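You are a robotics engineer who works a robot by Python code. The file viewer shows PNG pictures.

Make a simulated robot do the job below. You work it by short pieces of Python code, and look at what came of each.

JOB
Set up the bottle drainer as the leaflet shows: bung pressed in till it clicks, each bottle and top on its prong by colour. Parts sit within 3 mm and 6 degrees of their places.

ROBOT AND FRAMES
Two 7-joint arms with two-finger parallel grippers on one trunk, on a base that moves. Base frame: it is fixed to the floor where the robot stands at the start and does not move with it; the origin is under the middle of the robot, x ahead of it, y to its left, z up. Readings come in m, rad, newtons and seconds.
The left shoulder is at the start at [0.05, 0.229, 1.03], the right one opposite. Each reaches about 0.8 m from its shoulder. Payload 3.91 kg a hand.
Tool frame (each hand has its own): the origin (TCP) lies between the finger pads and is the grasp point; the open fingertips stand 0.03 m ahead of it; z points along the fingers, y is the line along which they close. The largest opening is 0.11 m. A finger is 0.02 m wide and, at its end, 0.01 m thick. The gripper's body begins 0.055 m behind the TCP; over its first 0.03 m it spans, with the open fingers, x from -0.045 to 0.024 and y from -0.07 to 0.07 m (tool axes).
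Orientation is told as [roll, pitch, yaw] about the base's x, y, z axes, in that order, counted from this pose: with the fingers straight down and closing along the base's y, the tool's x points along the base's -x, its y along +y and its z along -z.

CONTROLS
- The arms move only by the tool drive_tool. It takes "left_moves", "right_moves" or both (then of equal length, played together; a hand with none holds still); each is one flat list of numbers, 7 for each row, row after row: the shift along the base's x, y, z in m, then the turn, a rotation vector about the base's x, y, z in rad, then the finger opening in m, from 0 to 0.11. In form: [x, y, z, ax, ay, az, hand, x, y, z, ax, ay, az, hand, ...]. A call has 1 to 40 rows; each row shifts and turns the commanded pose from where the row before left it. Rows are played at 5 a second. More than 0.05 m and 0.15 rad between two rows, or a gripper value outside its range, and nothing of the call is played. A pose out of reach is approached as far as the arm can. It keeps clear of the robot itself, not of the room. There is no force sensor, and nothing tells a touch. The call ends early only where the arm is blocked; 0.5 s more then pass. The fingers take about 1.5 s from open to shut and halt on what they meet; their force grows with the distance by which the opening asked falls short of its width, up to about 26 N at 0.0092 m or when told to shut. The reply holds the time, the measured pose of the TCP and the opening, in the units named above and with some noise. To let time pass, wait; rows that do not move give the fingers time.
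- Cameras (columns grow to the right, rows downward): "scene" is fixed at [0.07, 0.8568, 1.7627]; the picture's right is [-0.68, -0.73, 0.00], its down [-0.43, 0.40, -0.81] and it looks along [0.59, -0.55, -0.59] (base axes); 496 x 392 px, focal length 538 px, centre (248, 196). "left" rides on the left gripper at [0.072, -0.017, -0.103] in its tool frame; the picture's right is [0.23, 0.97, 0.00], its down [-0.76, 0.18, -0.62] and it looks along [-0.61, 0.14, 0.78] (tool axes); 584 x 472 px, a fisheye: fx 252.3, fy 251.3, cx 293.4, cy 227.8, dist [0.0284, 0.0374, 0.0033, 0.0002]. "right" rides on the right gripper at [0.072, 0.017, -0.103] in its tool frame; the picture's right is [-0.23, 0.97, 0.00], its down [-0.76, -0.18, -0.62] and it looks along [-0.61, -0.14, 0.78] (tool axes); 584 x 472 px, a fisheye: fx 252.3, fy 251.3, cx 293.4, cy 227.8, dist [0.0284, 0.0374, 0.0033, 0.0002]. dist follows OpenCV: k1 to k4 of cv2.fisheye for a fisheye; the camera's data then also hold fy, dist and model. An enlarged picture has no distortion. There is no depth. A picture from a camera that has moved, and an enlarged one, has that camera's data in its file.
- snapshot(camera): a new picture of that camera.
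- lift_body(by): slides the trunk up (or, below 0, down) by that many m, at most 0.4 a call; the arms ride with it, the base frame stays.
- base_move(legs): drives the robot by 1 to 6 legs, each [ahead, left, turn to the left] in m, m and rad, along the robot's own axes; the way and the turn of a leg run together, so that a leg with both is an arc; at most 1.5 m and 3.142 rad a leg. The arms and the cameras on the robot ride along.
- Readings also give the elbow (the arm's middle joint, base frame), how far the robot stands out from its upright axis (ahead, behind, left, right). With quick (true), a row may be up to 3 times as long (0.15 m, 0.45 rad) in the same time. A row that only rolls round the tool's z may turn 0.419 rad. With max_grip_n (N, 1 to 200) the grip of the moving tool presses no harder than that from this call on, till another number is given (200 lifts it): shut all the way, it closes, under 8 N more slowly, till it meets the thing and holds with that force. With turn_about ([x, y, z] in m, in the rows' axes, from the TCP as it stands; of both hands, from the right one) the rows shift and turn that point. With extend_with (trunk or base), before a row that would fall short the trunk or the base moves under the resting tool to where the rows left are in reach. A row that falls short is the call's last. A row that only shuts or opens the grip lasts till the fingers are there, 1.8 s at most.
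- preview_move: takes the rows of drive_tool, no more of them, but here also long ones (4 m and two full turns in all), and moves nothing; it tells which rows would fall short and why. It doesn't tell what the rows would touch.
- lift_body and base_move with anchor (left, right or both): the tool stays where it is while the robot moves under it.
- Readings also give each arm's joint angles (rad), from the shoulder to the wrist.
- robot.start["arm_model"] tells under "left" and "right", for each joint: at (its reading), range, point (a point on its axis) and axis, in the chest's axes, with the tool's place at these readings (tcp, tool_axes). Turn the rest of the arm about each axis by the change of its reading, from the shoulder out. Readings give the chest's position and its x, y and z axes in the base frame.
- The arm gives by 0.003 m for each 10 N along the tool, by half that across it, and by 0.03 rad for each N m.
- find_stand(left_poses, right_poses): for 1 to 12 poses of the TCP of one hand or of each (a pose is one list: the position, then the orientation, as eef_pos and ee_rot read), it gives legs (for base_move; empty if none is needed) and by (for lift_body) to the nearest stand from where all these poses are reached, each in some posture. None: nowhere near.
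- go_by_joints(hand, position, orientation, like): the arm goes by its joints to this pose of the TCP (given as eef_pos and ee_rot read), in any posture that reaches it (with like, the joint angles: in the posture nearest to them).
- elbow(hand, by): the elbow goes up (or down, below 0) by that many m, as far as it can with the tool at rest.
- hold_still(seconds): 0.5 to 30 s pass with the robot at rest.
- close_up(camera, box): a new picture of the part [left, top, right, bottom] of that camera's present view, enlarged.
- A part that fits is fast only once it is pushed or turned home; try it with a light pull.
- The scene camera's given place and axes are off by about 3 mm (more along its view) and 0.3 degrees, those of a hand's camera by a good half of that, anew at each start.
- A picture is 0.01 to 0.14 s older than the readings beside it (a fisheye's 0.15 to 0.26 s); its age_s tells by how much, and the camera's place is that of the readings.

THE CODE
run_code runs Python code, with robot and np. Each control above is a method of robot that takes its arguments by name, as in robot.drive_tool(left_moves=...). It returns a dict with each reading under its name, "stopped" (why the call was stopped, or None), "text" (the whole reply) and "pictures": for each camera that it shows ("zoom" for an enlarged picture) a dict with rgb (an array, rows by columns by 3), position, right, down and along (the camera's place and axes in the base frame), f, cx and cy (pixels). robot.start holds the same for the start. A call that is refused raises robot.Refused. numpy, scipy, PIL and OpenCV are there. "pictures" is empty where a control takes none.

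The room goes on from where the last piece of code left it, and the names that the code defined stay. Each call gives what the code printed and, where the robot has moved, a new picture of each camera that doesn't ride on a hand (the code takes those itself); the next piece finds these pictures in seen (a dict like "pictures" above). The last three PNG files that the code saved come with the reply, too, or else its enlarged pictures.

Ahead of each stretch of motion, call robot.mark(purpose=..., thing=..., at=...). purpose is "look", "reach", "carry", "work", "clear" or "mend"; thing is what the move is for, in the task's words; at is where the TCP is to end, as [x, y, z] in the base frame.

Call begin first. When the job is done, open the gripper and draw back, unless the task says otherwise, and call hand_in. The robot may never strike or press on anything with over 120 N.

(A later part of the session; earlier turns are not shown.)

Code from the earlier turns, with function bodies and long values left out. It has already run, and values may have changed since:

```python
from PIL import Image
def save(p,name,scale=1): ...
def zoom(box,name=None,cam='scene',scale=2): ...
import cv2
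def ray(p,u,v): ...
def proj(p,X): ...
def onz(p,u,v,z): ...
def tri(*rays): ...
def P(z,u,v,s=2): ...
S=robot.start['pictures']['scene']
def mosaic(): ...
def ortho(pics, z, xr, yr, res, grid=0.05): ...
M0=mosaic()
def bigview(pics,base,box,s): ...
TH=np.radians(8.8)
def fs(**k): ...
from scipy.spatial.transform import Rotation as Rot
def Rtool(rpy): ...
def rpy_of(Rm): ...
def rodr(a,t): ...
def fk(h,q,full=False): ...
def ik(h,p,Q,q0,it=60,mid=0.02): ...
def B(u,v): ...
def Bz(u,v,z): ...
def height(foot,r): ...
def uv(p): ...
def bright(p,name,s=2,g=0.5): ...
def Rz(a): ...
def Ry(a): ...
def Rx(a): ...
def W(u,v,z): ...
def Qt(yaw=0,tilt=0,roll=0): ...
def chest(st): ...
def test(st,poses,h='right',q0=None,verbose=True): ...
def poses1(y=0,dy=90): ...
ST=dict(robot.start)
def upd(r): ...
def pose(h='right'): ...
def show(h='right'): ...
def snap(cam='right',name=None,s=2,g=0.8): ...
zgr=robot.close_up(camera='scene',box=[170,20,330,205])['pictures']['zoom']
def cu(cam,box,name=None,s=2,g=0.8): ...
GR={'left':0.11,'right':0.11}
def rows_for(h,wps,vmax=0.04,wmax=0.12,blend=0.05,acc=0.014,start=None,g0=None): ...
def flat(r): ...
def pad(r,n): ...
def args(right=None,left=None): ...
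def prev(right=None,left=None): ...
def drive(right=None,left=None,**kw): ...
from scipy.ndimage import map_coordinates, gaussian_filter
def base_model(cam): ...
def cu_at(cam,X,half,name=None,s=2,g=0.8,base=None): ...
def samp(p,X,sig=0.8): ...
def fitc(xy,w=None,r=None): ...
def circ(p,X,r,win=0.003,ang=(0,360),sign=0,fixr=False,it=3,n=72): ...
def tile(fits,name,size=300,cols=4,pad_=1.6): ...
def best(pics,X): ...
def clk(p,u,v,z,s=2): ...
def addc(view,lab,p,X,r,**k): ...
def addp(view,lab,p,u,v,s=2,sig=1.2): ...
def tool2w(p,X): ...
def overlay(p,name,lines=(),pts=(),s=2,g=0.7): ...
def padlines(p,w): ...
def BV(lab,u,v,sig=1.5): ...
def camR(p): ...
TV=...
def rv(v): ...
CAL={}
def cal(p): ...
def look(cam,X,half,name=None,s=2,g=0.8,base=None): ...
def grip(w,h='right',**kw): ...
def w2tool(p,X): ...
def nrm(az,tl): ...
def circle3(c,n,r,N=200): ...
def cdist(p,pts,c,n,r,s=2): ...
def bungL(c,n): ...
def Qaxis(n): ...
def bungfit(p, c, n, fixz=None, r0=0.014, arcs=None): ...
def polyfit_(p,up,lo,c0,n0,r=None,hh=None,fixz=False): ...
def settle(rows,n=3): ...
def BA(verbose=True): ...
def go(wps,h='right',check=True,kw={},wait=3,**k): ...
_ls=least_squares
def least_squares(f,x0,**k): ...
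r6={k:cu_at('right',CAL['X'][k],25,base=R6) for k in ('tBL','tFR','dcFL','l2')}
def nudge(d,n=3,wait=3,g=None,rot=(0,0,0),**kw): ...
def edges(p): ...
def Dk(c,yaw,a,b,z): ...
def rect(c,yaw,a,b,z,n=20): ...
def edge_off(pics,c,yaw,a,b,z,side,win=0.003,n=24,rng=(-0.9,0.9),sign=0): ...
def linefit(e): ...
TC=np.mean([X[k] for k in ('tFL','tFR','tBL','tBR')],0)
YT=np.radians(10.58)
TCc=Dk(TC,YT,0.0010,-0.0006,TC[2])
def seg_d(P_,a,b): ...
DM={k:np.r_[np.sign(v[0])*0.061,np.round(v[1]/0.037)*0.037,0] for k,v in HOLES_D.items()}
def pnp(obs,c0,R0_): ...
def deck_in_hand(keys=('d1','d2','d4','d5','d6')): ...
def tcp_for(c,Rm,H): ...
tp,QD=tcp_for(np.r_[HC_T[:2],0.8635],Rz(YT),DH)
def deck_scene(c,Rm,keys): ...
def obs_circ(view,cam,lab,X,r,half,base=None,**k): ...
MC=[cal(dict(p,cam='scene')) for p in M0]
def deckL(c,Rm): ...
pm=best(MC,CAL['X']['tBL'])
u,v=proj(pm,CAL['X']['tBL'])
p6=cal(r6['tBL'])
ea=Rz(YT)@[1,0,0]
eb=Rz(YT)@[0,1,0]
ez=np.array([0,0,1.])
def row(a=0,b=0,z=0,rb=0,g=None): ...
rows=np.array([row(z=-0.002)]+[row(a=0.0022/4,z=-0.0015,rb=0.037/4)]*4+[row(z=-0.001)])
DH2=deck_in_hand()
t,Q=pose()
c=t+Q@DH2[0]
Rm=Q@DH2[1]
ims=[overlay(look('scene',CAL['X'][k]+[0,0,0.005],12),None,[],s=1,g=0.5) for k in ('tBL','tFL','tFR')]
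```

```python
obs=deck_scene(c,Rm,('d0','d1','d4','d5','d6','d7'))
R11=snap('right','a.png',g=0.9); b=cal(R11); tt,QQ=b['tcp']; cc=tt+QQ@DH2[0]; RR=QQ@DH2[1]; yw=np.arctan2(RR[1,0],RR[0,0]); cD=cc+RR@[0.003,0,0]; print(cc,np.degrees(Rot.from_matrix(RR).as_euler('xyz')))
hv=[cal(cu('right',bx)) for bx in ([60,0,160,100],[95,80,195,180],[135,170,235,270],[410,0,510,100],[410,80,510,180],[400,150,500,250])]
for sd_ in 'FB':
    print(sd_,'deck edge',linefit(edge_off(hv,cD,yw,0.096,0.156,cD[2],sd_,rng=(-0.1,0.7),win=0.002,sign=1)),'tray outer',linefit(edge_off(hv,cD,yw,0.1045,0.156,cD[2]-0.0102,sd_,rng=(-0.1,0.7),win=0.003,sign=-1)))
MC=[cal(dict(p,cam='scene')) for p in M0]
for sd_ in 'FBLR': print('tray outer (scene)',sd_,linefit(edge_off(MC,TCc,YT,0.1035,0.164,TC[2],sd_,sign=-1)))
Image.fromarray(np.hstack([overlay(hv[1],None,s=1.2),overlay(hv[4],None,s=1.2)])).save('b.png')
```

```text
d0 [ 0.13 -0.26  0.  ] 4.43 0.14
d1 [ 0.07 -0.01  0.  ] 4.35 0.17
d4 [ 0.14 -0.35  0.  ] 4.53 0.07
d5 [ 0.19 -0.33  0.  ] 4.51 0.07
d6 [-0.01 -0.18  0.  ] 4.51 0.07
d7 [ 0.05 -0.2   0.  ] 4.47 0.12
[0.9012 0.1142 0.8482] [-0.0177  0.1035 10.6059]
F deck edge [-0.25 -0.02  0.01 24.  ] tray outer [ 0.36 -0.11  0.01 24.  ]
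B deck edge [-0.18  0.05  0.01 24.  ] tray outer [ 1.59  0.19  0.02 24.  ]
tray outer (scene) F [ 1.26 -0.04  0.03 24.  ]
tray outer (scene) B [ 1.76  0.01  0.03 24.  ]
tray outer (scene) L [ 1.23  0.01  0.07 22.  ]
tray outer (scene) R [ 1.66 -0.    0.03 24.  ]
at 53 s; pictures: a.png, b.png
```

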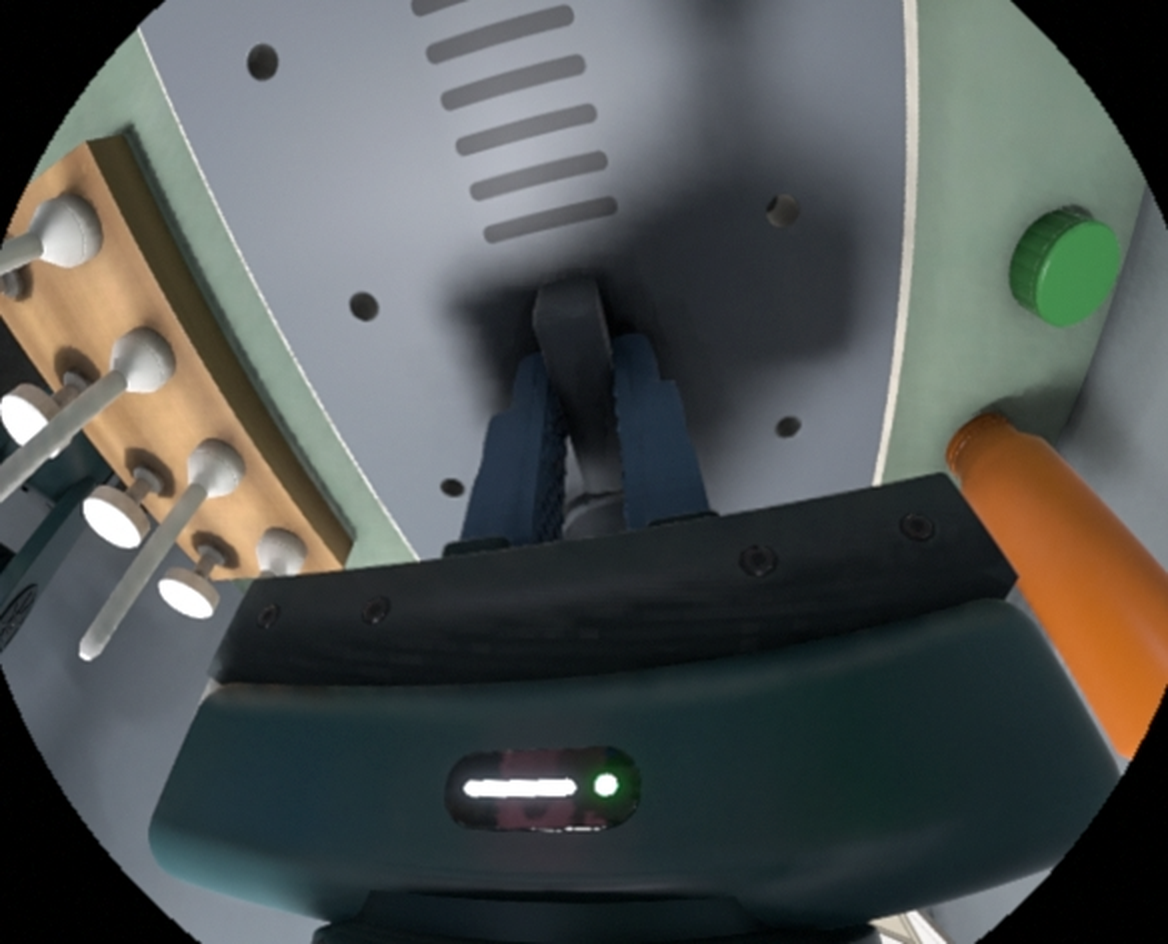

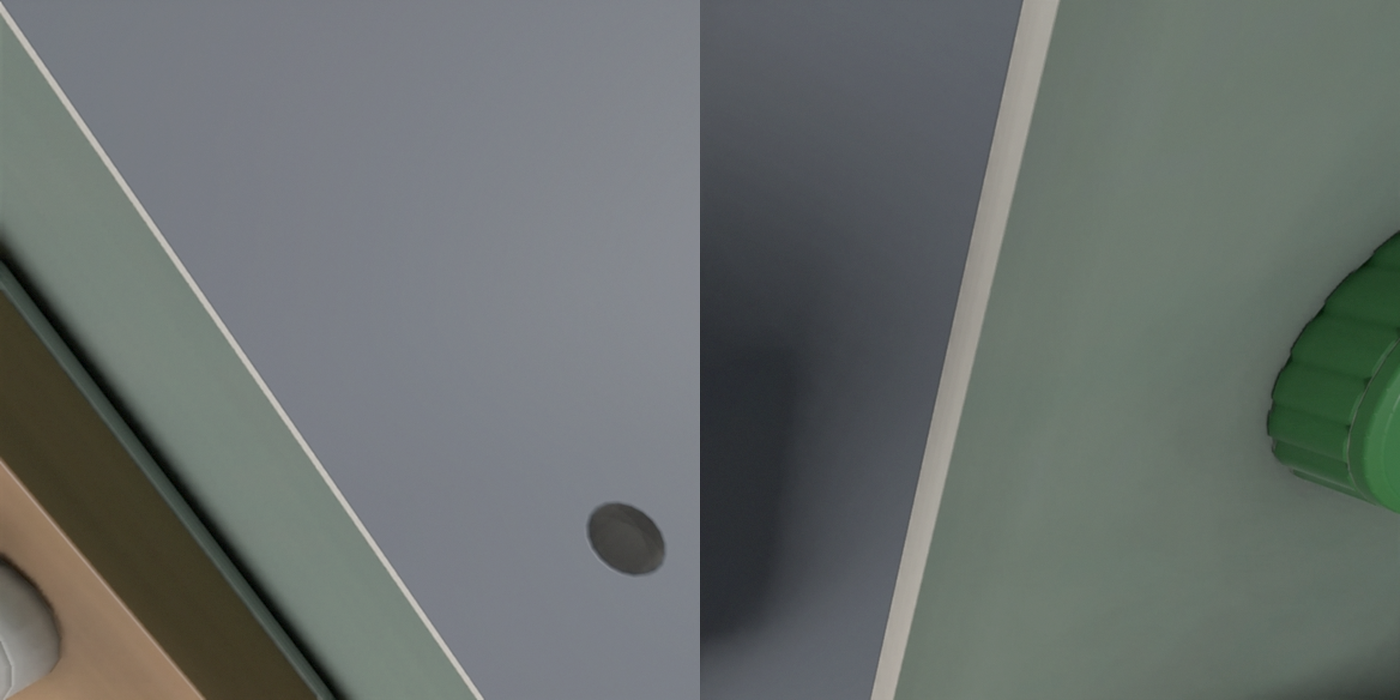

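```python
def boxpts(lo,hi,step=0.006,edges=False):
    ax=[np.linspace(a,b,max(2,int(np.ceil(abs(b-a)/step))+1)) for a,b in zip(lo,hi)]
    G=np.array(np.meshgrid(*ax,indexing='ij')).reshape(3,-1).T
    on=sum(((np.abs(G[:,k]-lo[k])<1e-9)|(np.abs(G[:,k]-hi[k])<1e-9)).astype(int) for k in range(3))
    return G[on>=(2 if edges else 1)]
def cylpts(r,z0,z1,step=0.008):
    t=np.linspace(0,2*np.pi,28,endpoint=False); return np.vstack([np.c_[r*np.cos(t),r*np.sin(t),np.full(28,z)] for z in np.linspace(z0,z1,int(abs(z1-z0)/step)+2)])
def sphpts(c,r,n=150):
    i=np.arange(n)+.5; ph=np.arccos(1-2*i/n); t=np.pi*(1+5**.5)*i; return np.array(c)+r*np.c_[np.cos(t)*np.sin(ph),np.sin(t)*np.sin(ph),np.cos(ph)]
def hand_parts(w,edges=False,step=0.006):
    cp,cR=CAL['he']; d={}
    d['fing']=np.vstack([boxpts([-.01,s*w/2,.008],[.01,s*(w/2+.0105),.03],step,edges) for s in (1,-1)]+[boxpts([-.01,s*w/2,-.055],[.01,s*(w/2+.015),.008],step,edges) for s in (1,-1)])
    d['palm']=boxpts([-.024,-.055,-.099],[.024,.055,-.055],step,edges)
    d['block']=boxpts([-.045,-.018,-.106],[-.024,.018,-.070],step,edges)
    d['flange']=cylpts(0.036,-0.10,-0.16)
    d['wrist']=sphpts([0,0,-0.19],0.048)
    d['cam']=np.vstack([cp+boxpts([-.0125,-.0125,-.026],[.0125,.0125,0],step,edges)@cR.T,np.linspace([.035,.008,-.125],cp-0.013*cR[:,2],8)])
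    return d
def dots(p,name,Pw,s=2,g=0.6):
    a=overlay(p,None,s=s,g=g); q=proj(p,Pw)*s-0.5
    for u,v in q: cv2.circle(a,(int(round(u)),int(round(v))),1,(0,255,255),-1)
    if name: Image.fromarray(a).save(name)
    return a
zz=cal(dict(zgr,cam='scene')); t,Q=CAL['T']['V1']
a=dots(zz,None,t+np.vstack(list(hand_parts(0.11,True,0.004).values()))@Q.T,s=2.5)[:,250:900]
sB=look('scene',tool2w(b,[0,0,-0.08]),70); t,Q=pose()
a2=dots(sB,None,t+np.vstack(list(hand_parts(0.0156,True,0.004).values()))@Q.T,s=2.5)[:,200:1000]
Image.fromarray(np.hstack([a,a2])).save('a.png')
def sideview(p,X,zr,hw,res=0.0001):
    "picture resampled on the upright plane through X that faces the camera"
    d=X-p['position']; d[2]=0; d/=np.linalg.norm(d); e=np.array([d[1],-d[0],0])
    zs=np.arange(zr[1],zr[0],-res); xs=np.arange(-hw,hw,res); Z,Xs=np.meshgrid(zs,xs,indexing='ij')
    Pw=np.r_[X[:2],0]+Xs[...,None]*e+Z[...,None]*ez; q=(proj(p,Pw)-0.5).astype(np.float32)
    im=cv2.remap((np.clip(p['rgb']/255.,0,1)**0.7*255).astype(np.uint8),q[...,0],q[...,1],cv2.INTER_CUBIC)
    for z in np.arange(np.ceil(zr[0]*100)/100,zr[1],0.01):
        i=int(round((zr[1]-z)/res)); cv2.line(im,(0,i),(25,i),(0,255,255),1); cv2.putText(im,'%.2f'%z,(0,i-2),0,0.4,(0,255,255),1)
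    for x in np.arange(-np.floor(hw*200)/200,hw,0.005):
        j=int(round((x+hw)/res)); cv2.line(im,(j,0),(j,10 if abs(x)>1e-6 else 25),(0,255,255),1)
    return im
pl=look('scene',CAL['X']['l1']-[0,0,0.055],35); ph=cal(cu_at('right',CAL['X']['l2']-[0,0,0.06],75)); ps=look('scene',CAL['X']['s0']-[0,0,0.02],20); ph2=cal(cu_at('right',CAL['X']['s2']-[0,0,0.02],35))
Image.fromarray(np.hstack([sideview(p_,CAL['X'][k].copy(),(0.805,0.94),0.022,0.00012) for p_,k in ((pl,'l1'),(ph,'l2'),(ps,'s0'),(ph2,'s2'))])).save('b.png')
```

```text
at 53 s; pictures: a.png, b.png
```

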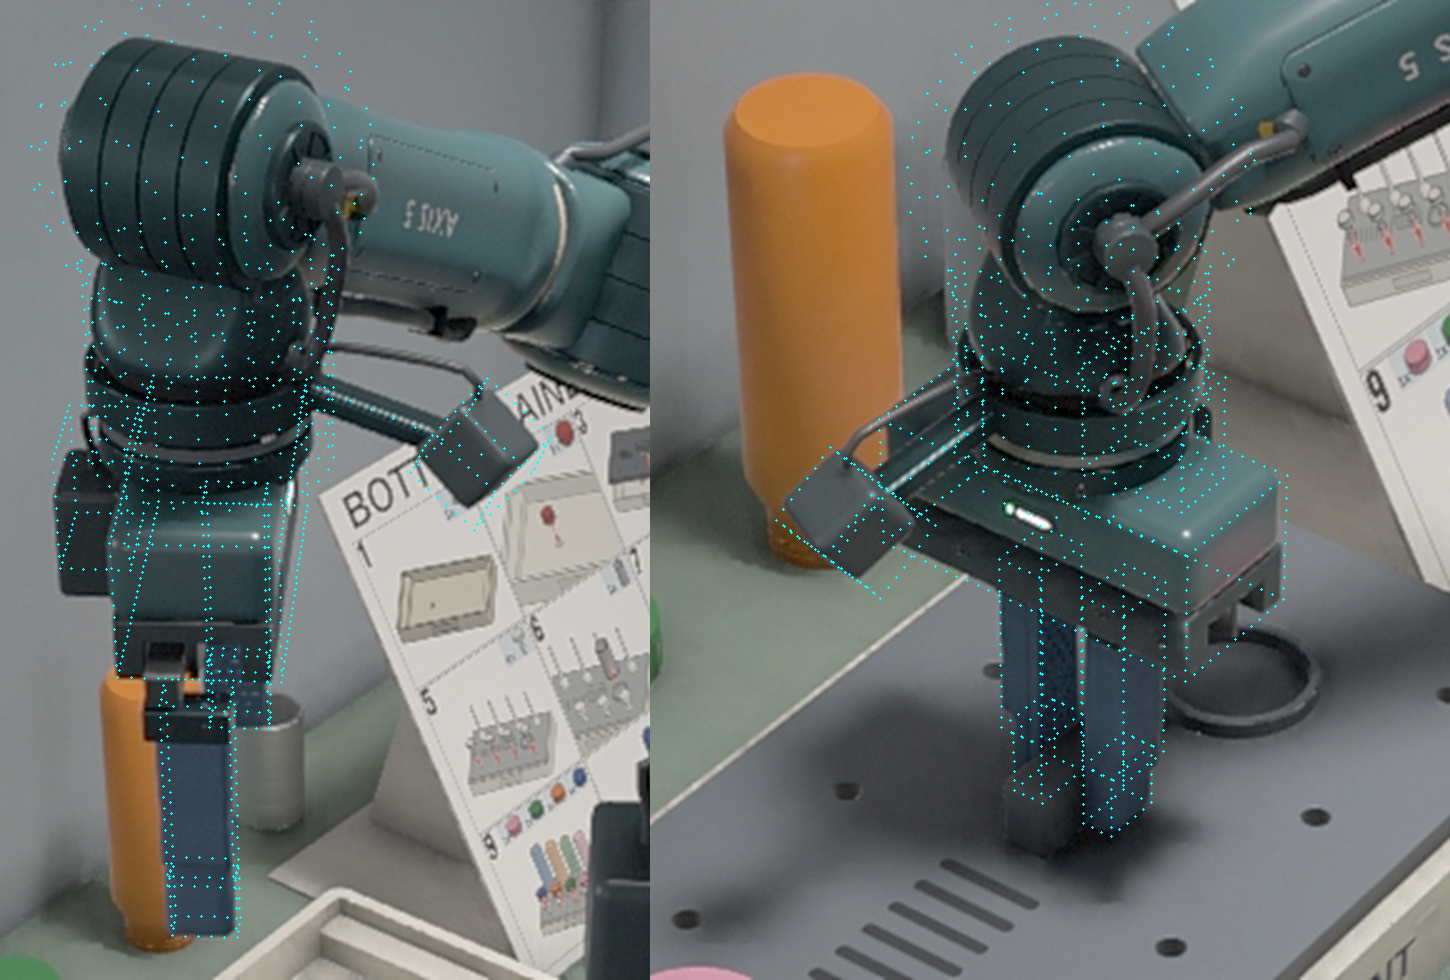

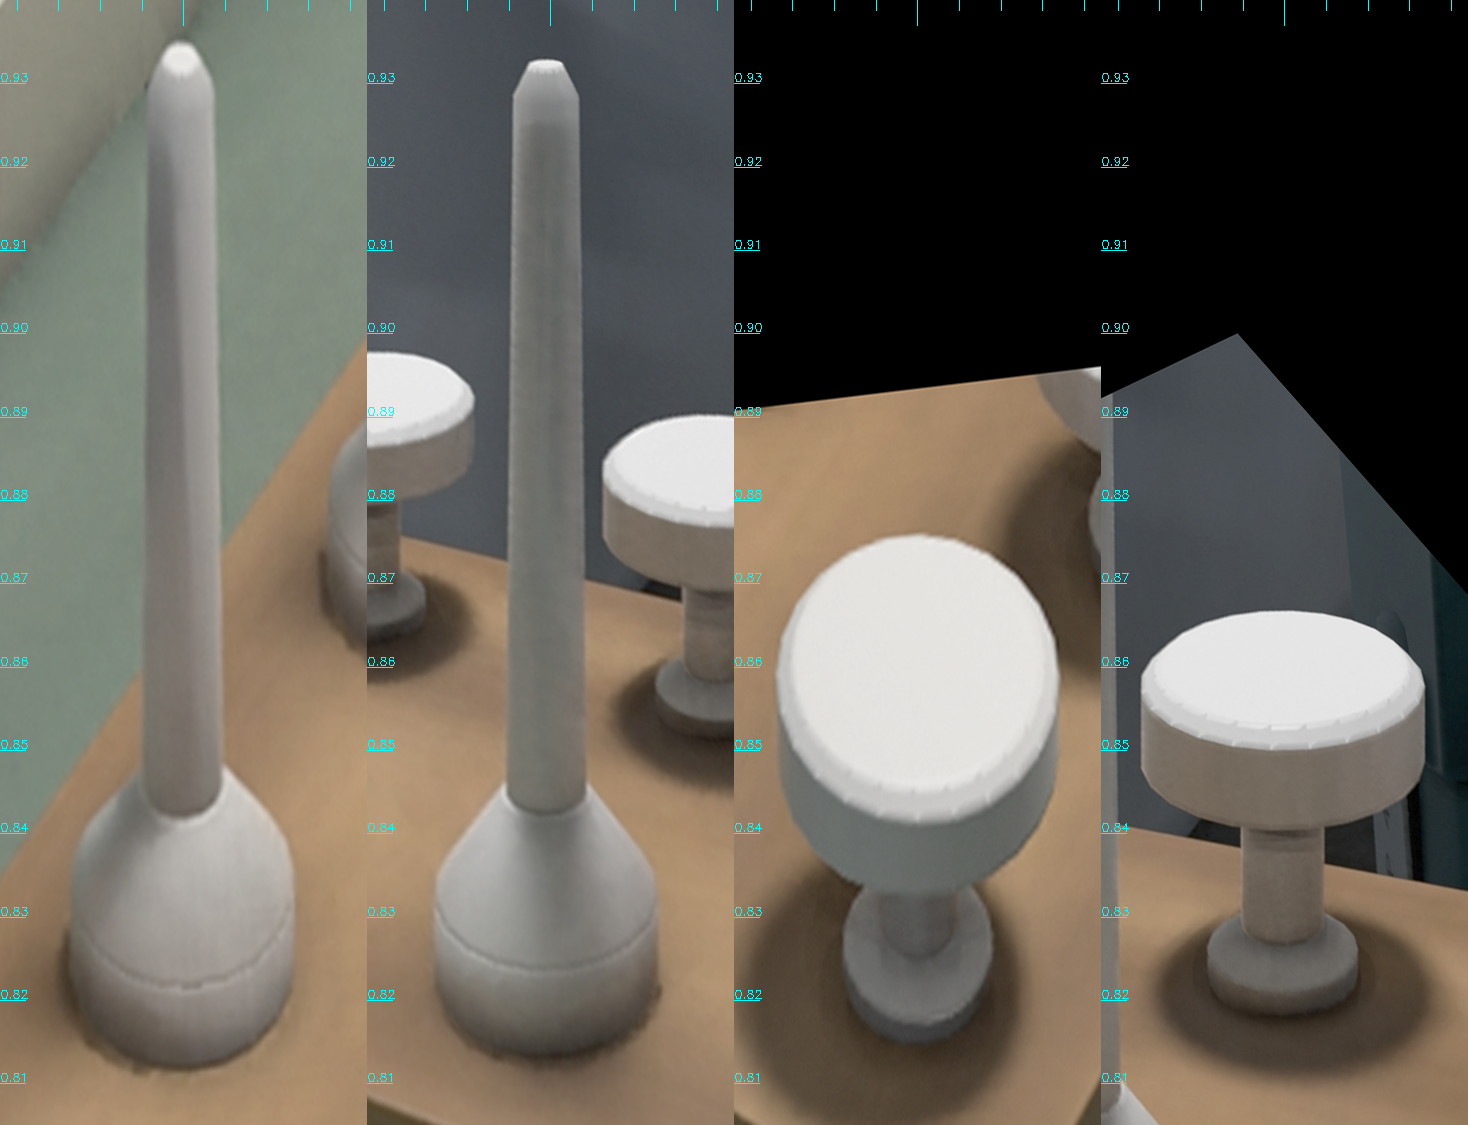

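```python
from scipy.spatial import ConvexHull
ZT=0.8008
SCc=cal(dict(S,cam='scene'))
def BzC(u,v,z): return onz(SCc,u/4+70,v/4+55,z)
WORLD={}
for n_,tp_ in [('orange',(555,373)),('green',(298,686)),('pink',(502,787)),('blue',(733,825))]:
    x=BzC(*tp_,0.9708); WORLD['bot_'+n_]=('cyl',x[:2],0.028,ZT,0.971)
x=BzC(643,396,0.875); WORLD['cup']=('cyl',x[:2],0.021,ZT,0.876)
for n_,tp_ in [('green',(453,601)),('blue',(224,803)),('pink',(1033,697)),('orange',(338,721))]:
    x=BzC(*tp_,0.819); WORLD['cap_'+n_]=('cyl',x[:2],0.025,ZT,0.8195)
for i in range(4):
    WORLD['l%d'%i]=('prong',CAL['X']['l%d'%i][:2].copy(),0.823); WORLD['s%d'%i]=('cyl',CAL['X']['s%d'%i][:2].copy(),0.017,0.823,0.859)
WORLD['tray']=('box',np.r_[TCc[:2],0.824],Rz(YT),np.array([0.105,0.166,0.024]))
WORLD['block']=('box',W(0.080,-0.321,0.812),Rz(TH),np.array([0.054,0.115,0.0115]))
ang=np.arctan2(0.436-0.283,1.064-0.801)
WORLD['leaflet']=('box',W((0.283+0.436)/2+0.003,-0.721,(0.801+1.064)/2-0.002),Rz(TH)@Ry(ang),np.array([0.003,0.209,0.153]))
WORLD['wall']=('box',W(0.658,-0.4,1.0),Rz(TH),np.array([0.1,1.2,1.2])); WORLD['rwall']=('box',W(0,-1.06,1.0),Rz(TH),np.array([1.2,0.1,1.2]))
WORLD['table']=('box',W(0.274,-0.475,ZT-0.012),Rz(TH),np.array([0.274,0.475,0.012]))
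def sd_cyl(Pw,c,r,z0,z1):
    a=np.linalg.norm(Pw[:,:2]-c,axis=1)-r; b_=np.maximum(z0-Pw[:,2],Pw[:,2]-z1)
    return np.hypot(np.maximum(a,0),np.maximum(b_,0))+np.minimum(np.maximum(a,b_),0)
def sdf(o,Pw):
    if o[0]=='cyl': return sd_cyl(Pw,*o[1:])
    if o[0]=='prong': return np.minimum(sd_cyl(Pw,o[1],0.005,o[2],o[2]+0.11),sd_cyl(Pw,o[1],0.0135,o[2],o[2]+0.018))
    q=np.abs((Pw-o[1])@o[2])-o[3]; return np.linalg.norm(np.maximum(q,0),axis=1)+np.minimum(q.max(1),0)
_HP={}
def clear(tr,skip=(),held=None,thr=0.03,quiet=False,sub=2):
    Xi,Ri,Gi=tr; out={}
    for i in range(len(Xi)):
      for f_ in ([0] if i==len(Xi)-1 else np.arange(sub)/sub):
        X_=Xi[i] if f_==0 else Xi[i]*(1-f_)+Xi[i+1]*f_
        R_=Ri[i] if f_==0 else Ri[i]@rv(f_*Rot.from_matrix(Ri[i].T@Ri[i+1]).as_rotvec())
        w=round(float(Gi[i]),3)
        if w not in _HP: _HP[w]=hand_parts(w,step=0.008)
        parts=dict(_HP[w]); 
        if held is not None: parts['held']=held
        names=np.concatenate([[k]*len(v) for k,v in parts.items()]); Pw=X_+np.vstack(list(parts.values()))@R_.T
        for k,o in WORLD.items():
            if k in skip: continue
            d=sdf(o,Pw); j=d.argmin()
            if d[j]<out.get(k,(thr,))[0]: out[k]=(round(float(d[j]),4),str(names[j]),i)
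    if not quiet: print('clearance',dict(sorted(out.items(),key=lambda kv:kv[1][0])),'rows',len(Xi)-1)
    return out
# ---- outline fit of a turned part
def hull_pts(p,prof,c,Rm,N=64):
    t=np.linspace(0,2*np.pi,N,endpoint=False); Mm=np.vstack([np.c_[r*np.cos(t),r*np.sin(t),np.full(N,z)] for r,z in prof])
    q=proj(p,c+Mm@Rm.T); hh=ConvexHull(q); return Mm,q,hh
def occluders(p,w=None):
    t,Q=p.get('hand',p['tcp']); w=ST['right_gripper_width'] if w is None else w; out=[]
    bx=[([-.0105,s*(w/2-0.0005),.008],[.0105,s*(w/2+.011),.0305]) for s in (1,-1)]+[([-.012,s*(w/2-0.0005),-.055],[.012,s*(w/2+.0155),.0085]) for s in (1,-1)]
    if p.get('cam')=='scene': bx+=[([-.045,-.056,-.2],[.025,.056,-.054]),([.05,0,-.13],[.10,.035,-.085])]
    else: bx+=[([-.02,-.04,-.07],[.0245,.05,-.054])]
    for lo,hi in bx:
        G=np.array([[x,y,z] for x in (lo[0],hi[0]) for y in (lo[1],hi[1]) for z in (lo[2],hi[2])]); out.append(ConvexHull(proj(p,t+G@Q.T)).equations)
    return out
def inside(eq,q,m=0): return (q@eq[:,:2].T+eq[:,2]).max(1)<m
def sil_edges(p,parts,c,Rm,win,use=None,occ=True,step=6):
    if '_f' not in p: samp(p,c[None])
    Hs=[hull_pts(p,pr_,c,Rm) for pr_ in parts]; oc=occluders(p) if occ and p.get('tcp') is not None else []; out=[]
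    wpx=win*p['f']/((c-p['position'])@p['along']); h,w=p['rgb'].shape[:2]
    for i,(Mm,q,hh) in enumerate(Hs):
        if use is not None and i not in use: continue
        vs=hh.vertices; acc_=0
        for a,b_ in zip(vs,np.roll(vs,-1)):
            Ln=np.linalg.norm(q[b_]-q[a]); 
            if Ln<1e-6: continue
            nn=np.array([q[b_][1]-q[a][1],q[a][0]-q[b_][0]])/Ln
            ts=np.arange(acc_,Ln,step); acc_=(acc_-Ln)%step
            for t in ts/Ln:
                m=Mm[a]*(1-t)+Mm[b_]*t; qq=proj(p,c+Rm@m)
                if not(wpx+2<qq[0]<w-wpx-2 and wpx+2<qq[1]<h-wpx-2): continue
                if any(inside(H[2].equations,qq[None],2)[0] for j,H in enumerate(Hs) if j!=i) or any(inside(e,qq[None],min(wpx,6))[0] for e in oc): continue
                rs=np.linspace(-wpx,wpx,41); Ln_=qq+rs[:,None]*nn-0.5
                I=np.stack([map_coordinates(p['_f'][...,k],[Ln_[:,1],Ln_[:,0]],order=1) for k in range(3)],-1); g=np.linalg.norm(np.gradient(I,axis=0),axis=1)/(rs[1]-rs[0]); j=g.argmax()
                if 0<j<40 and g[j]>0.006:
                    den=g[j-1]-2*g[j]+g[j+1]; out.append((p,m,qq+nn*(rs[j]+0.5*(g[j-1]-g[j+1])/den*(rs[1]-rs[0])),nn,min(g[j],0.03)/0.03))
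    return out
def silfit(pics,parts,c0,R0_=np.eye(3),sig=(0.01,0.01,0.0001,0.0005),wins=(0.0025,0.0012,0.0007),use=None,occ=True,name=None,s=1):
    "sig: prior x,y,z (m) and tilt (rad)"
    x=np.zeros(6); pr_=np.array([sig[0],sig[1],sig[2],sig[3],sig[3],0.0003])
    for win in wins:
        c=c0+x[:3]; Rm=rv([x[3],x[4],0])@R0_; Es=[sil_edges(p,parts,c,Rm,win,use,occ) for p in pics]
        def f(x):
            c=c0+x[:3]; Rm=rv([x[3],x[4],0])@R0_; r=[]
            for p,E in zip(pics,Es):
                if not E: continue
                Mm=np.array([e[1] for e in E]); k=((c-p['position'])@p['along'])/p['f']
                r.append((((proj(p,c+Mm@Rm.T)-np.array([e[2] for e in E]))*np.array([e[3] for e in E])).sum(1)*k+x[5])/0.0002*np.sqrt([e[4] for e in E]))
            return np.concatenate(r+[3*x/pr_])
        s_=_ls(f,x,loss='cauchy',f_scale=1.0,x_scale=[1e-3]*3+[1e-2]*2+[1e-3]); x=s_.x
    c=c0+x[:3]; Rm=rv([x[3],x[4],0])@R0_; ims=[]
    for p,E in zip(pics,Es):
        a=overlay(p,None,s=s,g=0.7)
        for pf in parts:
            Mm,q,hh=hull_pts(p,pf,c,Rm); cv2.polylines(a,[np.round((q[hh.vertices]*s-0.5)*16).astype(np.int32)],True,(0,255,255),1,cv2.LINE_AA,4)
        for e in E: cv2.circle(a,(int(e[2][0]*s),int(e[2][1]*s)),1,(255,0,0),-1)
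        ims.append(a)
    Hm=max(a.shape[0] for a in ims); img=np.hstack([np.pad(a,((0,Hm-a.shape[0]),(0,0),(0,0))) for a in ims])
    if name: Image.fromarray(img).save(name)
    return dict(c=c,R=Rm,n=[len(E) for E in Es],res=round(float(np.median(np.abs(s_.fun[:-6]))*0.2),3),grow=round(x[5]*1e3,2),img=img)
LP=[[(0.0135,0),(0.0135,0.009),(0.005,0.022)],[(0.0049,0.022),(0.004,0.106),(0.002,0.110)]]
SP=[[(0.009,0),(0.009,0.003)],[(0.005,0.003),(0.005,0.024)],[(0.017,0.024),(0.017,0.034),(0.0155,0.036)]]
f1=silfit([pl],LP,np.r_[CAL['X']['l1'][:2],0.823]); f2=silfit([ph],LP,np.r_[CAL['X']['l2'][:2],0.823],sig=(.01,.01,.001,.0005)); f3=silfit([ps],SP,np.r_[CAL['X']['s0'][:2],0.823])
for f_,k in ((f1,'l1'),(f2,'l2'),(f3,'s0')): print(f_['c'],CAL['X'][k],f_['n'],f_['res'],f_['grow'])
Image.fromarray(np.hstack([np.pad(f_['img'],((0,584-f_['img'].shape[0]),(0,0),(0,0))) for f_ in (f1,f2,f3)])).save('a.png')
p,Q=pose(); l0=CAL['X']['l0']
wps=[dict(p=p+[0,0,0.05],g=0.03),dict(p=W(0.24,-0.28,0.985),Q=Qt(-80)),dict(p=[l0[0],l0[1],0.985],Q=Qt(-75)),dict(p=[l0[0],l0[1],0.902],v=0.025)]
rows,tr=rows_for('right',wps,g0=0.03,blend=0.03); clear(tr,skip=('tray',)); prev(rows)
```

```text
[0.714  0.1239 0.823 ] [0.7129 0.125  0.9333] [95] 0.104 -0.02
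[0.723  0.0654 0.8225] [0.7227 0.0658 0.9333] [140] 0.109 -0.03
[0.6461 0.1724 0.823 ] [0.6446 0.1743 0.8591] [95] 0.124 -0.31
clearance {'l0': (0.0086, 'fing', 8), 's0': (0.0202, 'fing', 12), 'bot_blue': (0.0241, 'cam', 12)} rows 12
preview: every row is in reach
at 53 s; pictures: scene, a.png
```

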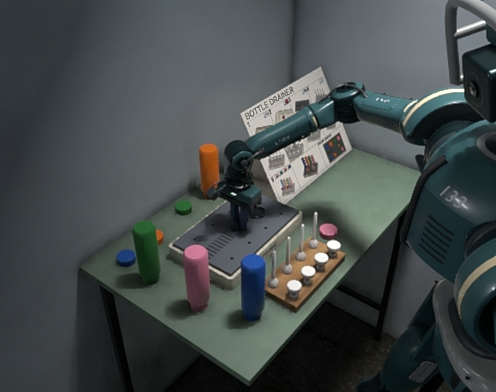

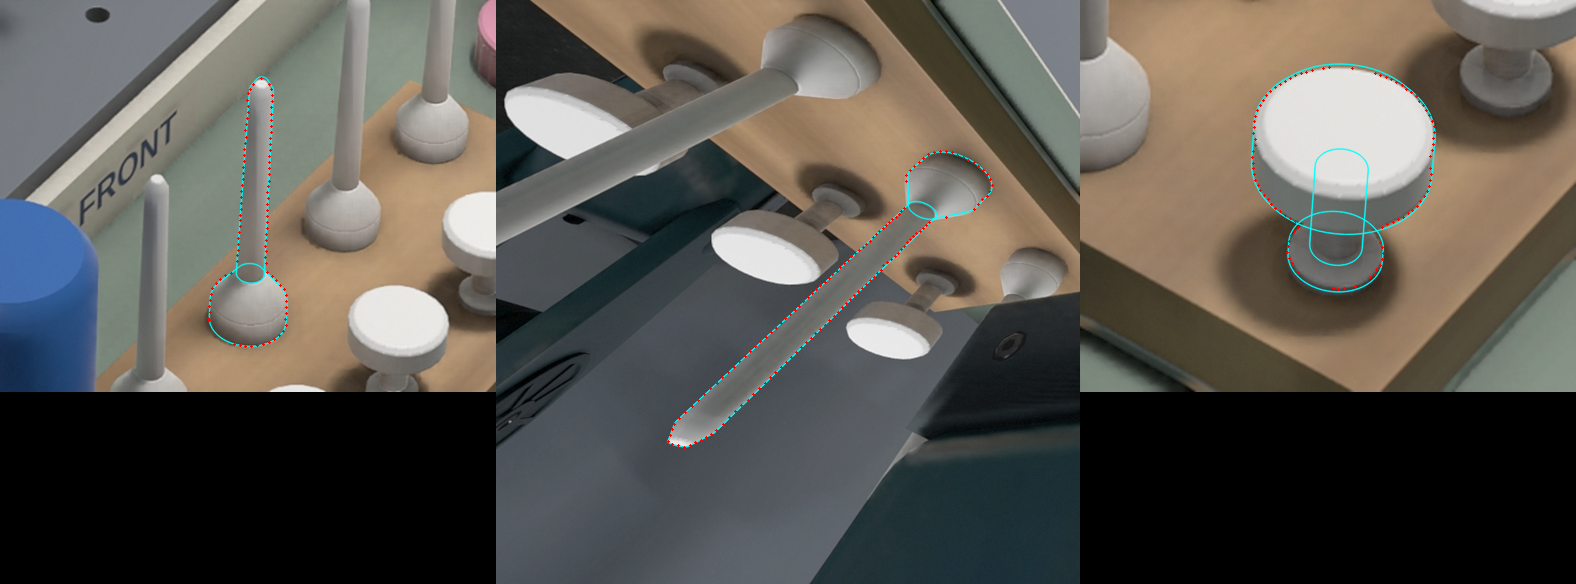

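```python
print(CAL['X']['wFR'])
for k,PF,hw in (('l2',LP,75),('l1',LP,75),('s2',SP,35),('s3',SP,35)):
    X=np.r_[CAL['X'][k][:2],0.8235]; mid=X+[0,0,0.05 if PF is LP else 0.02]
    f_=silfit([look('scene',mid,35),look('right',mid,hw)],PF,X,sig=(.01,.01,.01,.0005)); print(k,f_['c'],CAL['X'][k],f_['n'],f_['res'],f_['grow'])
robot.mark(purpose='clear',thing='deck',at=[float(p[0]),float(p[1]),0.93])
drive(right=np.array([[0,0,0.0045,0,0,0,0.0],[0,0,0,0,0,0,0.03]]))
robot.mark(purpose='reach',thing='long prong 1',at=[float(l0[0]),float(l0[1]),0.902])
p,Q=pose(); wps[0]['p']=p+[0,0,0.05]
go(wps,blend=0.03); show()
R12=snap('right','a.png',g=0.8)
```

```text
[ 0.6528 -0.0314  0.8237]
l2 [0.7231 0.0654 0.8225] [0.7227 0.0658 0.9333] [85, 139] 0.106 -0.01
l1 [0.7135 0.1246 0.824 ] [0.7129 0.125  0.9333] [96, 159] 0.138 0.11
s2 [0.664  0.056  0.8243] [0.6635 0.056  0.8592] [44, 126] 0.104 -0.0
s3 [ 0.6735 -0.0032  0.8243] [ 0.6732 -0.0031  0.8591] [49, 108] 0.139 -0.02
right t 56.4 p [0.7038 0.1838 0.8995] uv [ 0.1105 -0.2304] rpy [ 0.001  0.005 -1.151] w 0.0307 q [ 1.09  0.93 -1.54  1.99 -1.99  1.36 -0.12] elb [ 0.134 -0.522  1.157] chest [0.2844, 0.0749, 1.2508]
at 56 s; pictures: scene, a.png
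```

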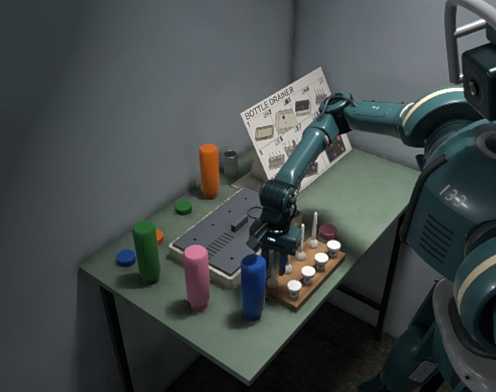

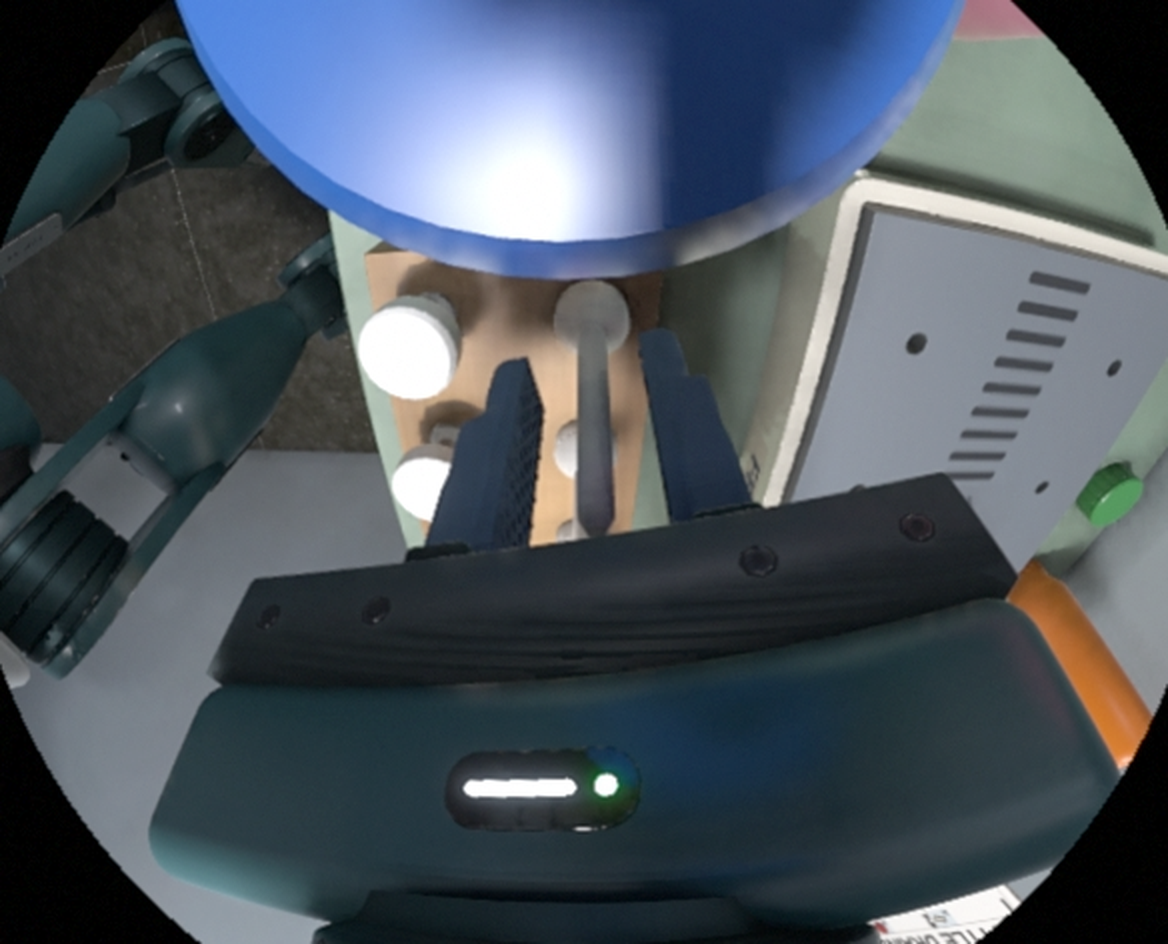

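```python
CMD={'right':None}
def cmdpose(): 
    return CMD['right'] if CMD['right'] is not None else pose()
_drive=drive
def drive(right=None,left=None,free=0.0,**kw):
    p,Q=cmdpose(); r=_drive(right=right,left=left,**kw)
    if right is not None:
        for x in right: p=p+x[:3]; Q=rv(x[3:6])@Q
        pm,Qm=pose()
        if r.get('stopped'): p,Q=pm,Qm
        elif free: p=p+free*(pm-p); Q=rv(free*Rot.from_matrix(Qm@Q.T).as_rotvec())@Q
        CMD['right']=(p,Q)
    return r
def go(wps,check=True,kw={},wait=3,free=0.3,skip=(),held=None,minc=0.004,**k):
    rows,tr=rows_for('right',wps,start=cmdpose(),**k)
    if check:
        tr2=(tr[0],tr[1],np.where(tr[2]==0,ST['right_gripper_width'],tr[2]))
        cl=clear(tr2,skip=skip,held=held,thr=0.015)
        if cl and min(v[0] for v in cl.values())<minc: raise RuntimeError('too close')
        t=robot.preview_move(right_moves=flat(rows))['text']
        if 'every row is in reach' not in t: print('PREVIEW:',t); raise RuntimeError('not in reach')
    return drive(right=settle(rows,wait),free=free if wait>=2 else 0,**kw)
def shut(n,wait=1): return drive(right=settle(np.array([[0,0,0,0,0,0,0.0]]),wait),max_grip_n=n)
DK=[np.array([0.9012,0.1142,0.8481]),Rz(np.radians(10.6))]
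def hole(k): return DK[0]+DK[1]@DM[k]
WORLD['handle']=('box',DK[0]+DK[1]@[-0.001,0,0.011],DK[1],np.array([0.008,0.03,0.011]))
def revpts(prof,step=0.008):
    out=[]
    for (r0,z0),(r1,z1) in zip(prof[:-1],prof[1:]):
        for f_ in np.linspace(0,1,int(abs(z1-z0)/step)+2): out.append(cylpts(r0+(r1-r0)*f_,z0+(z1-z0)*f_,z0+(z1-z0)*f_)[:28:2])
    return np.vstack(out)
def held_pts(prof,c):
    t,Q=cmdpose(); return (c+revpts(prof)-t)@Q
LPH=[(0.004,-0.014),(0.0045,0),(0.0135,0),(0.0135,0.009),(0.005,0.022),(0.004,0.11)]
shut(12); show()
c0=np.r_[l0[:2],0.8235]; HELD=held_pts(LPH,c0); WORLD.pop('l0')
p,Q=cmdpose(); H=hole('d0'); dz=p[2]-0.8235
robot.mark(purpose='carry',thing='long prong 1',at=[float(H[0]),float(H[1]),float(H[2]+dz)])
go([dict(p=p+[0,0,0.075],v=0.025),dict(p=np.r_[H[:2],H[2]+dz+0.055]),dict(p=np.r_[H[:2],H[2]+dz+0.036],v=0.02)],blend=0.04,held=HELD,skip=('block',)); show()
R13=snap('right','a.png',g=0.8)
t,Q=pose(); cp=t-[0,0,dz]
sp=look('scene',cp-[0,0,0.012],22,'b.png',g=0.7); hp=look('right',cp-[0,0,0.012],45,'c.png',g=0.7,s=1.5)
```

```text
right t 58.2 p [0.704  0.1838 0.8996] uv [ 0.1106 -0.2304] rpy [ 0.002  0.005 -1.151] w 0.0084 q [ 1.09  0.93 -1.54  2.   -1.99  1.36 -0.12] elb [ 0.134 -0.522  1.157] chest [0.2844, 0.0749, 1.2508]
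clearance {'table': (0.0087, 'held', 0)} rows 11
right t 61.1 p [0.941  0.2341 0.9613] uv [ 0.3526 -0.217 ] rpy [ 0.002  0.005 -1.151] w 0.008 q [ 1.31  0.7  -1.41  1.01 -1.73  1.45 -0.92] elb [ 0.158 -0.444  1.189] chest [0.2844, 0.0749, 1.2506]
at 61 s; pictures: scene, a.png, b.png, c.png
```

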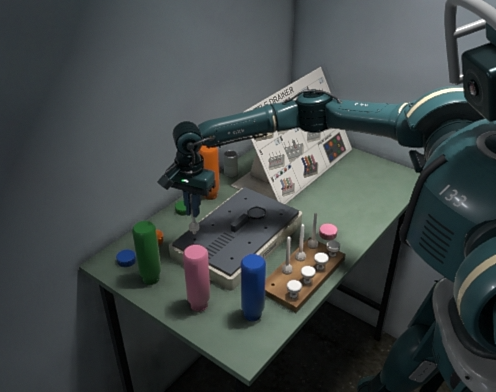

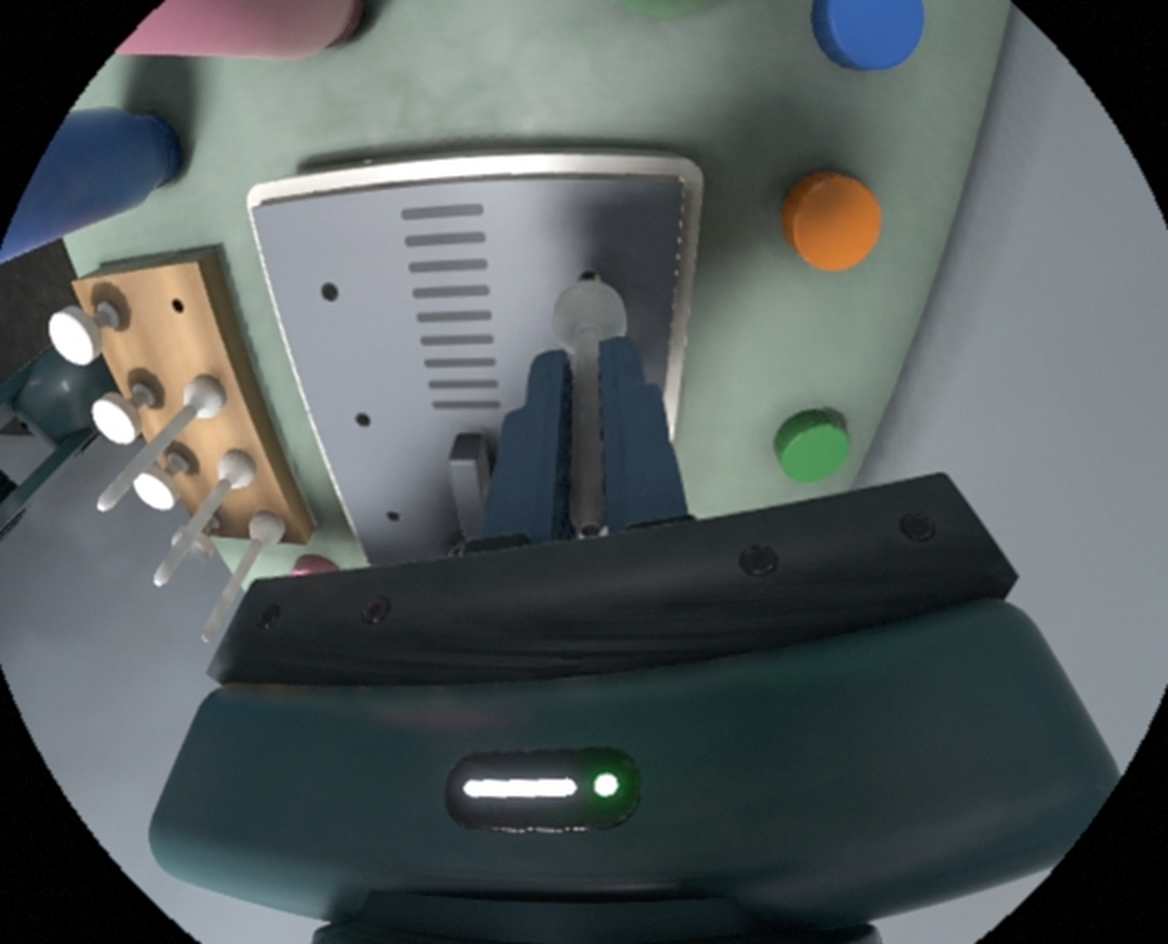

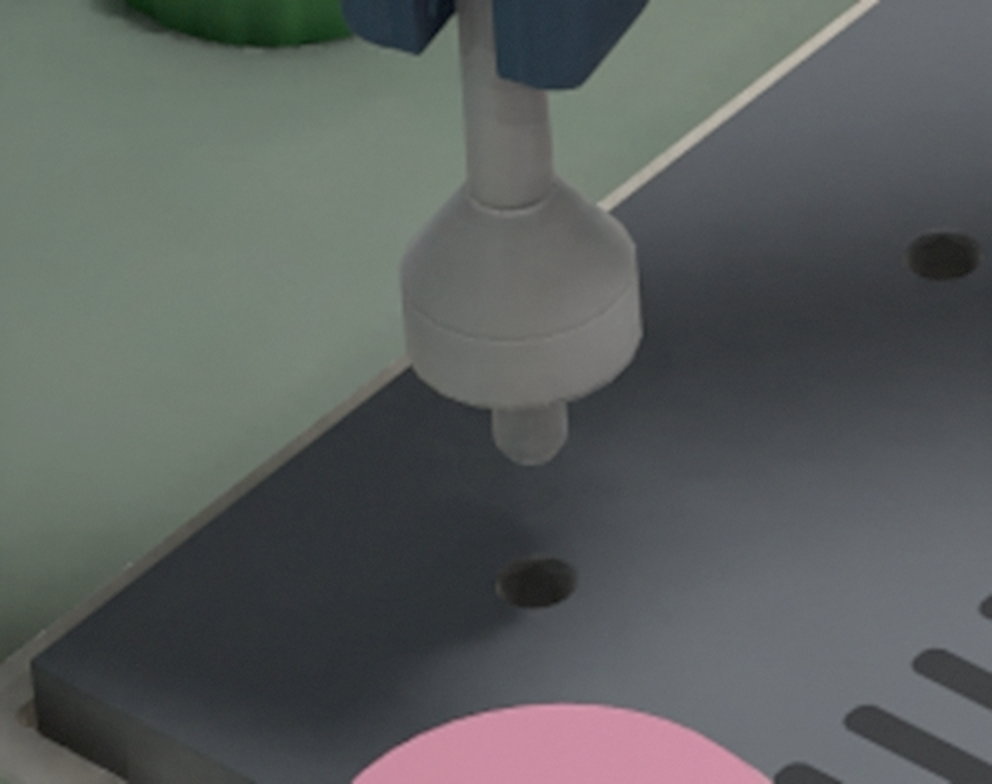

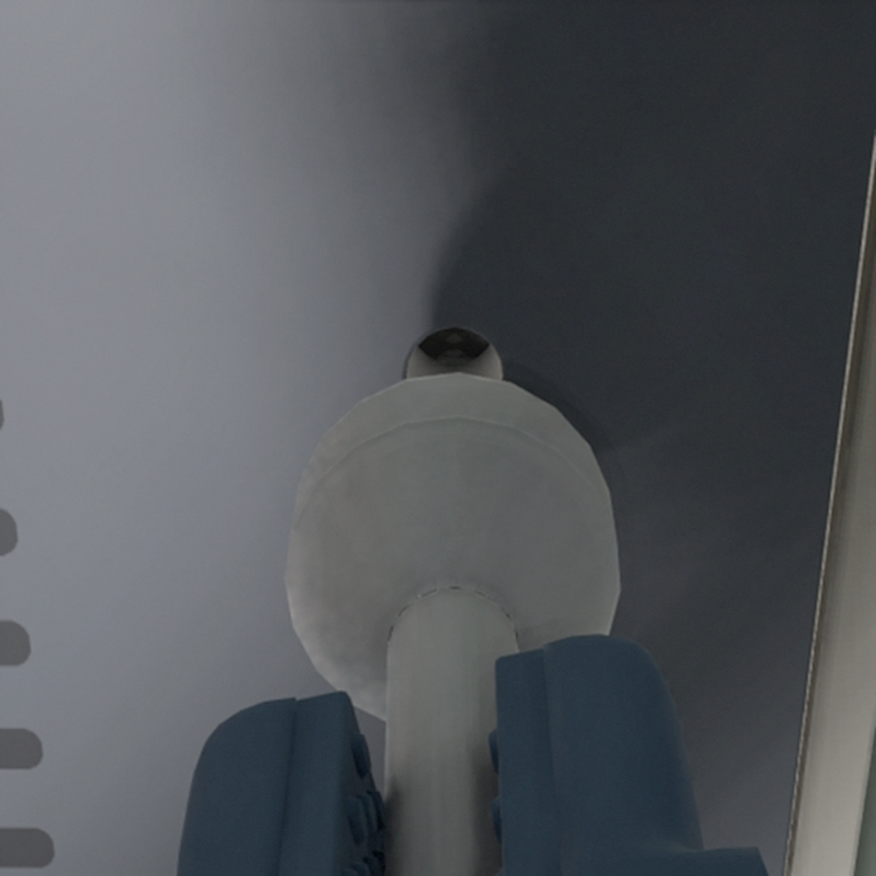

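```python
TV['V13']=(R13['tcp'],R13); fits=[]; b=cal(R13)
for k in ('d0','d1','d3','d4','d5','d6','d7'): obs_circ('S','scene','h'+k[1],hole(k),0.0044,30,sign=1,win=0.003)
for k in ('d4','d5','d6'): obs_circ('V13','right','h'+k[1],hole(k),0.0048,22,b,sign=1,win=0.002)
obs_circ('V13','right','h0',hole('d0'),0.0049,22,b,win=0.0015,ang=(105,255),fixr=True)
for k in ('s0','s1','s2'): obs_circ('V13','right',k,CAL['X'][k],0.0173,30,b,sign=-1,win=0.003)
tile(fits,'a.png',size=240,cols=5,pad_=1.5)
BA(False)
ks=[k for k in DM if 'h'+k[1] in CAL['X']]; A_=np.array([DM[k] for k in ks]); B_=np.array([CAL['X']['h'+k[1]] for k in ks])
Rk,_=Rot.align_vectors(B_-B_.mean(0),A_-A_.mean(0)); ck=B_.mean(0)-Rk.apply(A_.mean(0)); print('deck',ck,np.degrees(Rk.as_euler('xyz')),DK[0])
zk=B_[:,2].mean(); ks=[f[0][-1] for f in fits if f[0][0]=='S']; B_=np.array([onz(cal(f['p']),*proj(f['p'],f['X']),zk) for l,f in fits if l[0]=='S']); A_=np.array([DM['d'+k] for k in ks])
Rk,_=Rot.align_vectors(B_-B_.mean(0),A_-A_.mean(0)); ck=B_.mean(0)-Rk.apply(A_.mean(0)); print('deck scene',ck,np.degrees(Rk.as_euler('xyz')),np.round((B_-ck-Rk.apply(A_))*1e3,2)[:,:2].tolist())
DK=[ck,Rz(Rk.as_euler('xyz')[2])]
```

```text
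scene d [-1.7137  4.1712  2.8341 -1.7906 -1.5662  2.1677] sd [1.5681 1.1822 1.5617 0.8211 1.1497 0.9829]
hand d [-0.2462 -1.4823  3.1505  0.0182 -3.1191 -4.0988] sd [0.2782 0.1564 0.5572 0.8955 0.9774 0.9141] he [ 0.0718  0.0157 -0.1008]
finger [ 0.1804 -0.1326 -0.3389] rms 0.47004295865910817
big [] fing [ 0.3  0.4 -0.2  0.3  0.   0.2  0.  -0.   0.2  0.  -0.1 -0.7 -0.5 -0.7  0.2  0.6  0.4  0.6 -0.1 -0.  -0.1  0.3]
V0 [-0.2  0.2  0.1  0.4  0.7  1.2]
V1 [-1.1 -0.1  0.3 -0.1  1.6  0.6]
V13 [-0.4 -0.2 -0.1 -0.2  0.  -0.8]
V2 [ 0.   0.9  0.5  1.3 -2.5 -0.1]
V4 [ 1.2 -0.   0.8 -1.3  6.1  7.4]
V5 [ 0.   0.  -0.1 -0.8  0.  -1.8]
V6 [ 0.  -1.   0.4  0.3 -0.9 -0.5]
V7 [ 0.9  0.4 -0.3  0.  -0.8 -1.2]
V9 [ 0.5 -0.2 -0.1 -0.5 -0.3  2.2]
deck [0.9012 0.1142 0.8486] [ 0.0096  0.0803 10.5335] [0.9012 0.1142 0.8481]
deck scene [0.9013 0.1143 0.8487] [-0.     -0.     10.6712] [[-0.11, -0.22], [-0.14, 0.07], [-0.1, -0.03], [0.13, 0.09], [0.08, 0.06], [-0.13, 0.08], [0.26, -0.05]]
at 61 s; pictures: a.png
```

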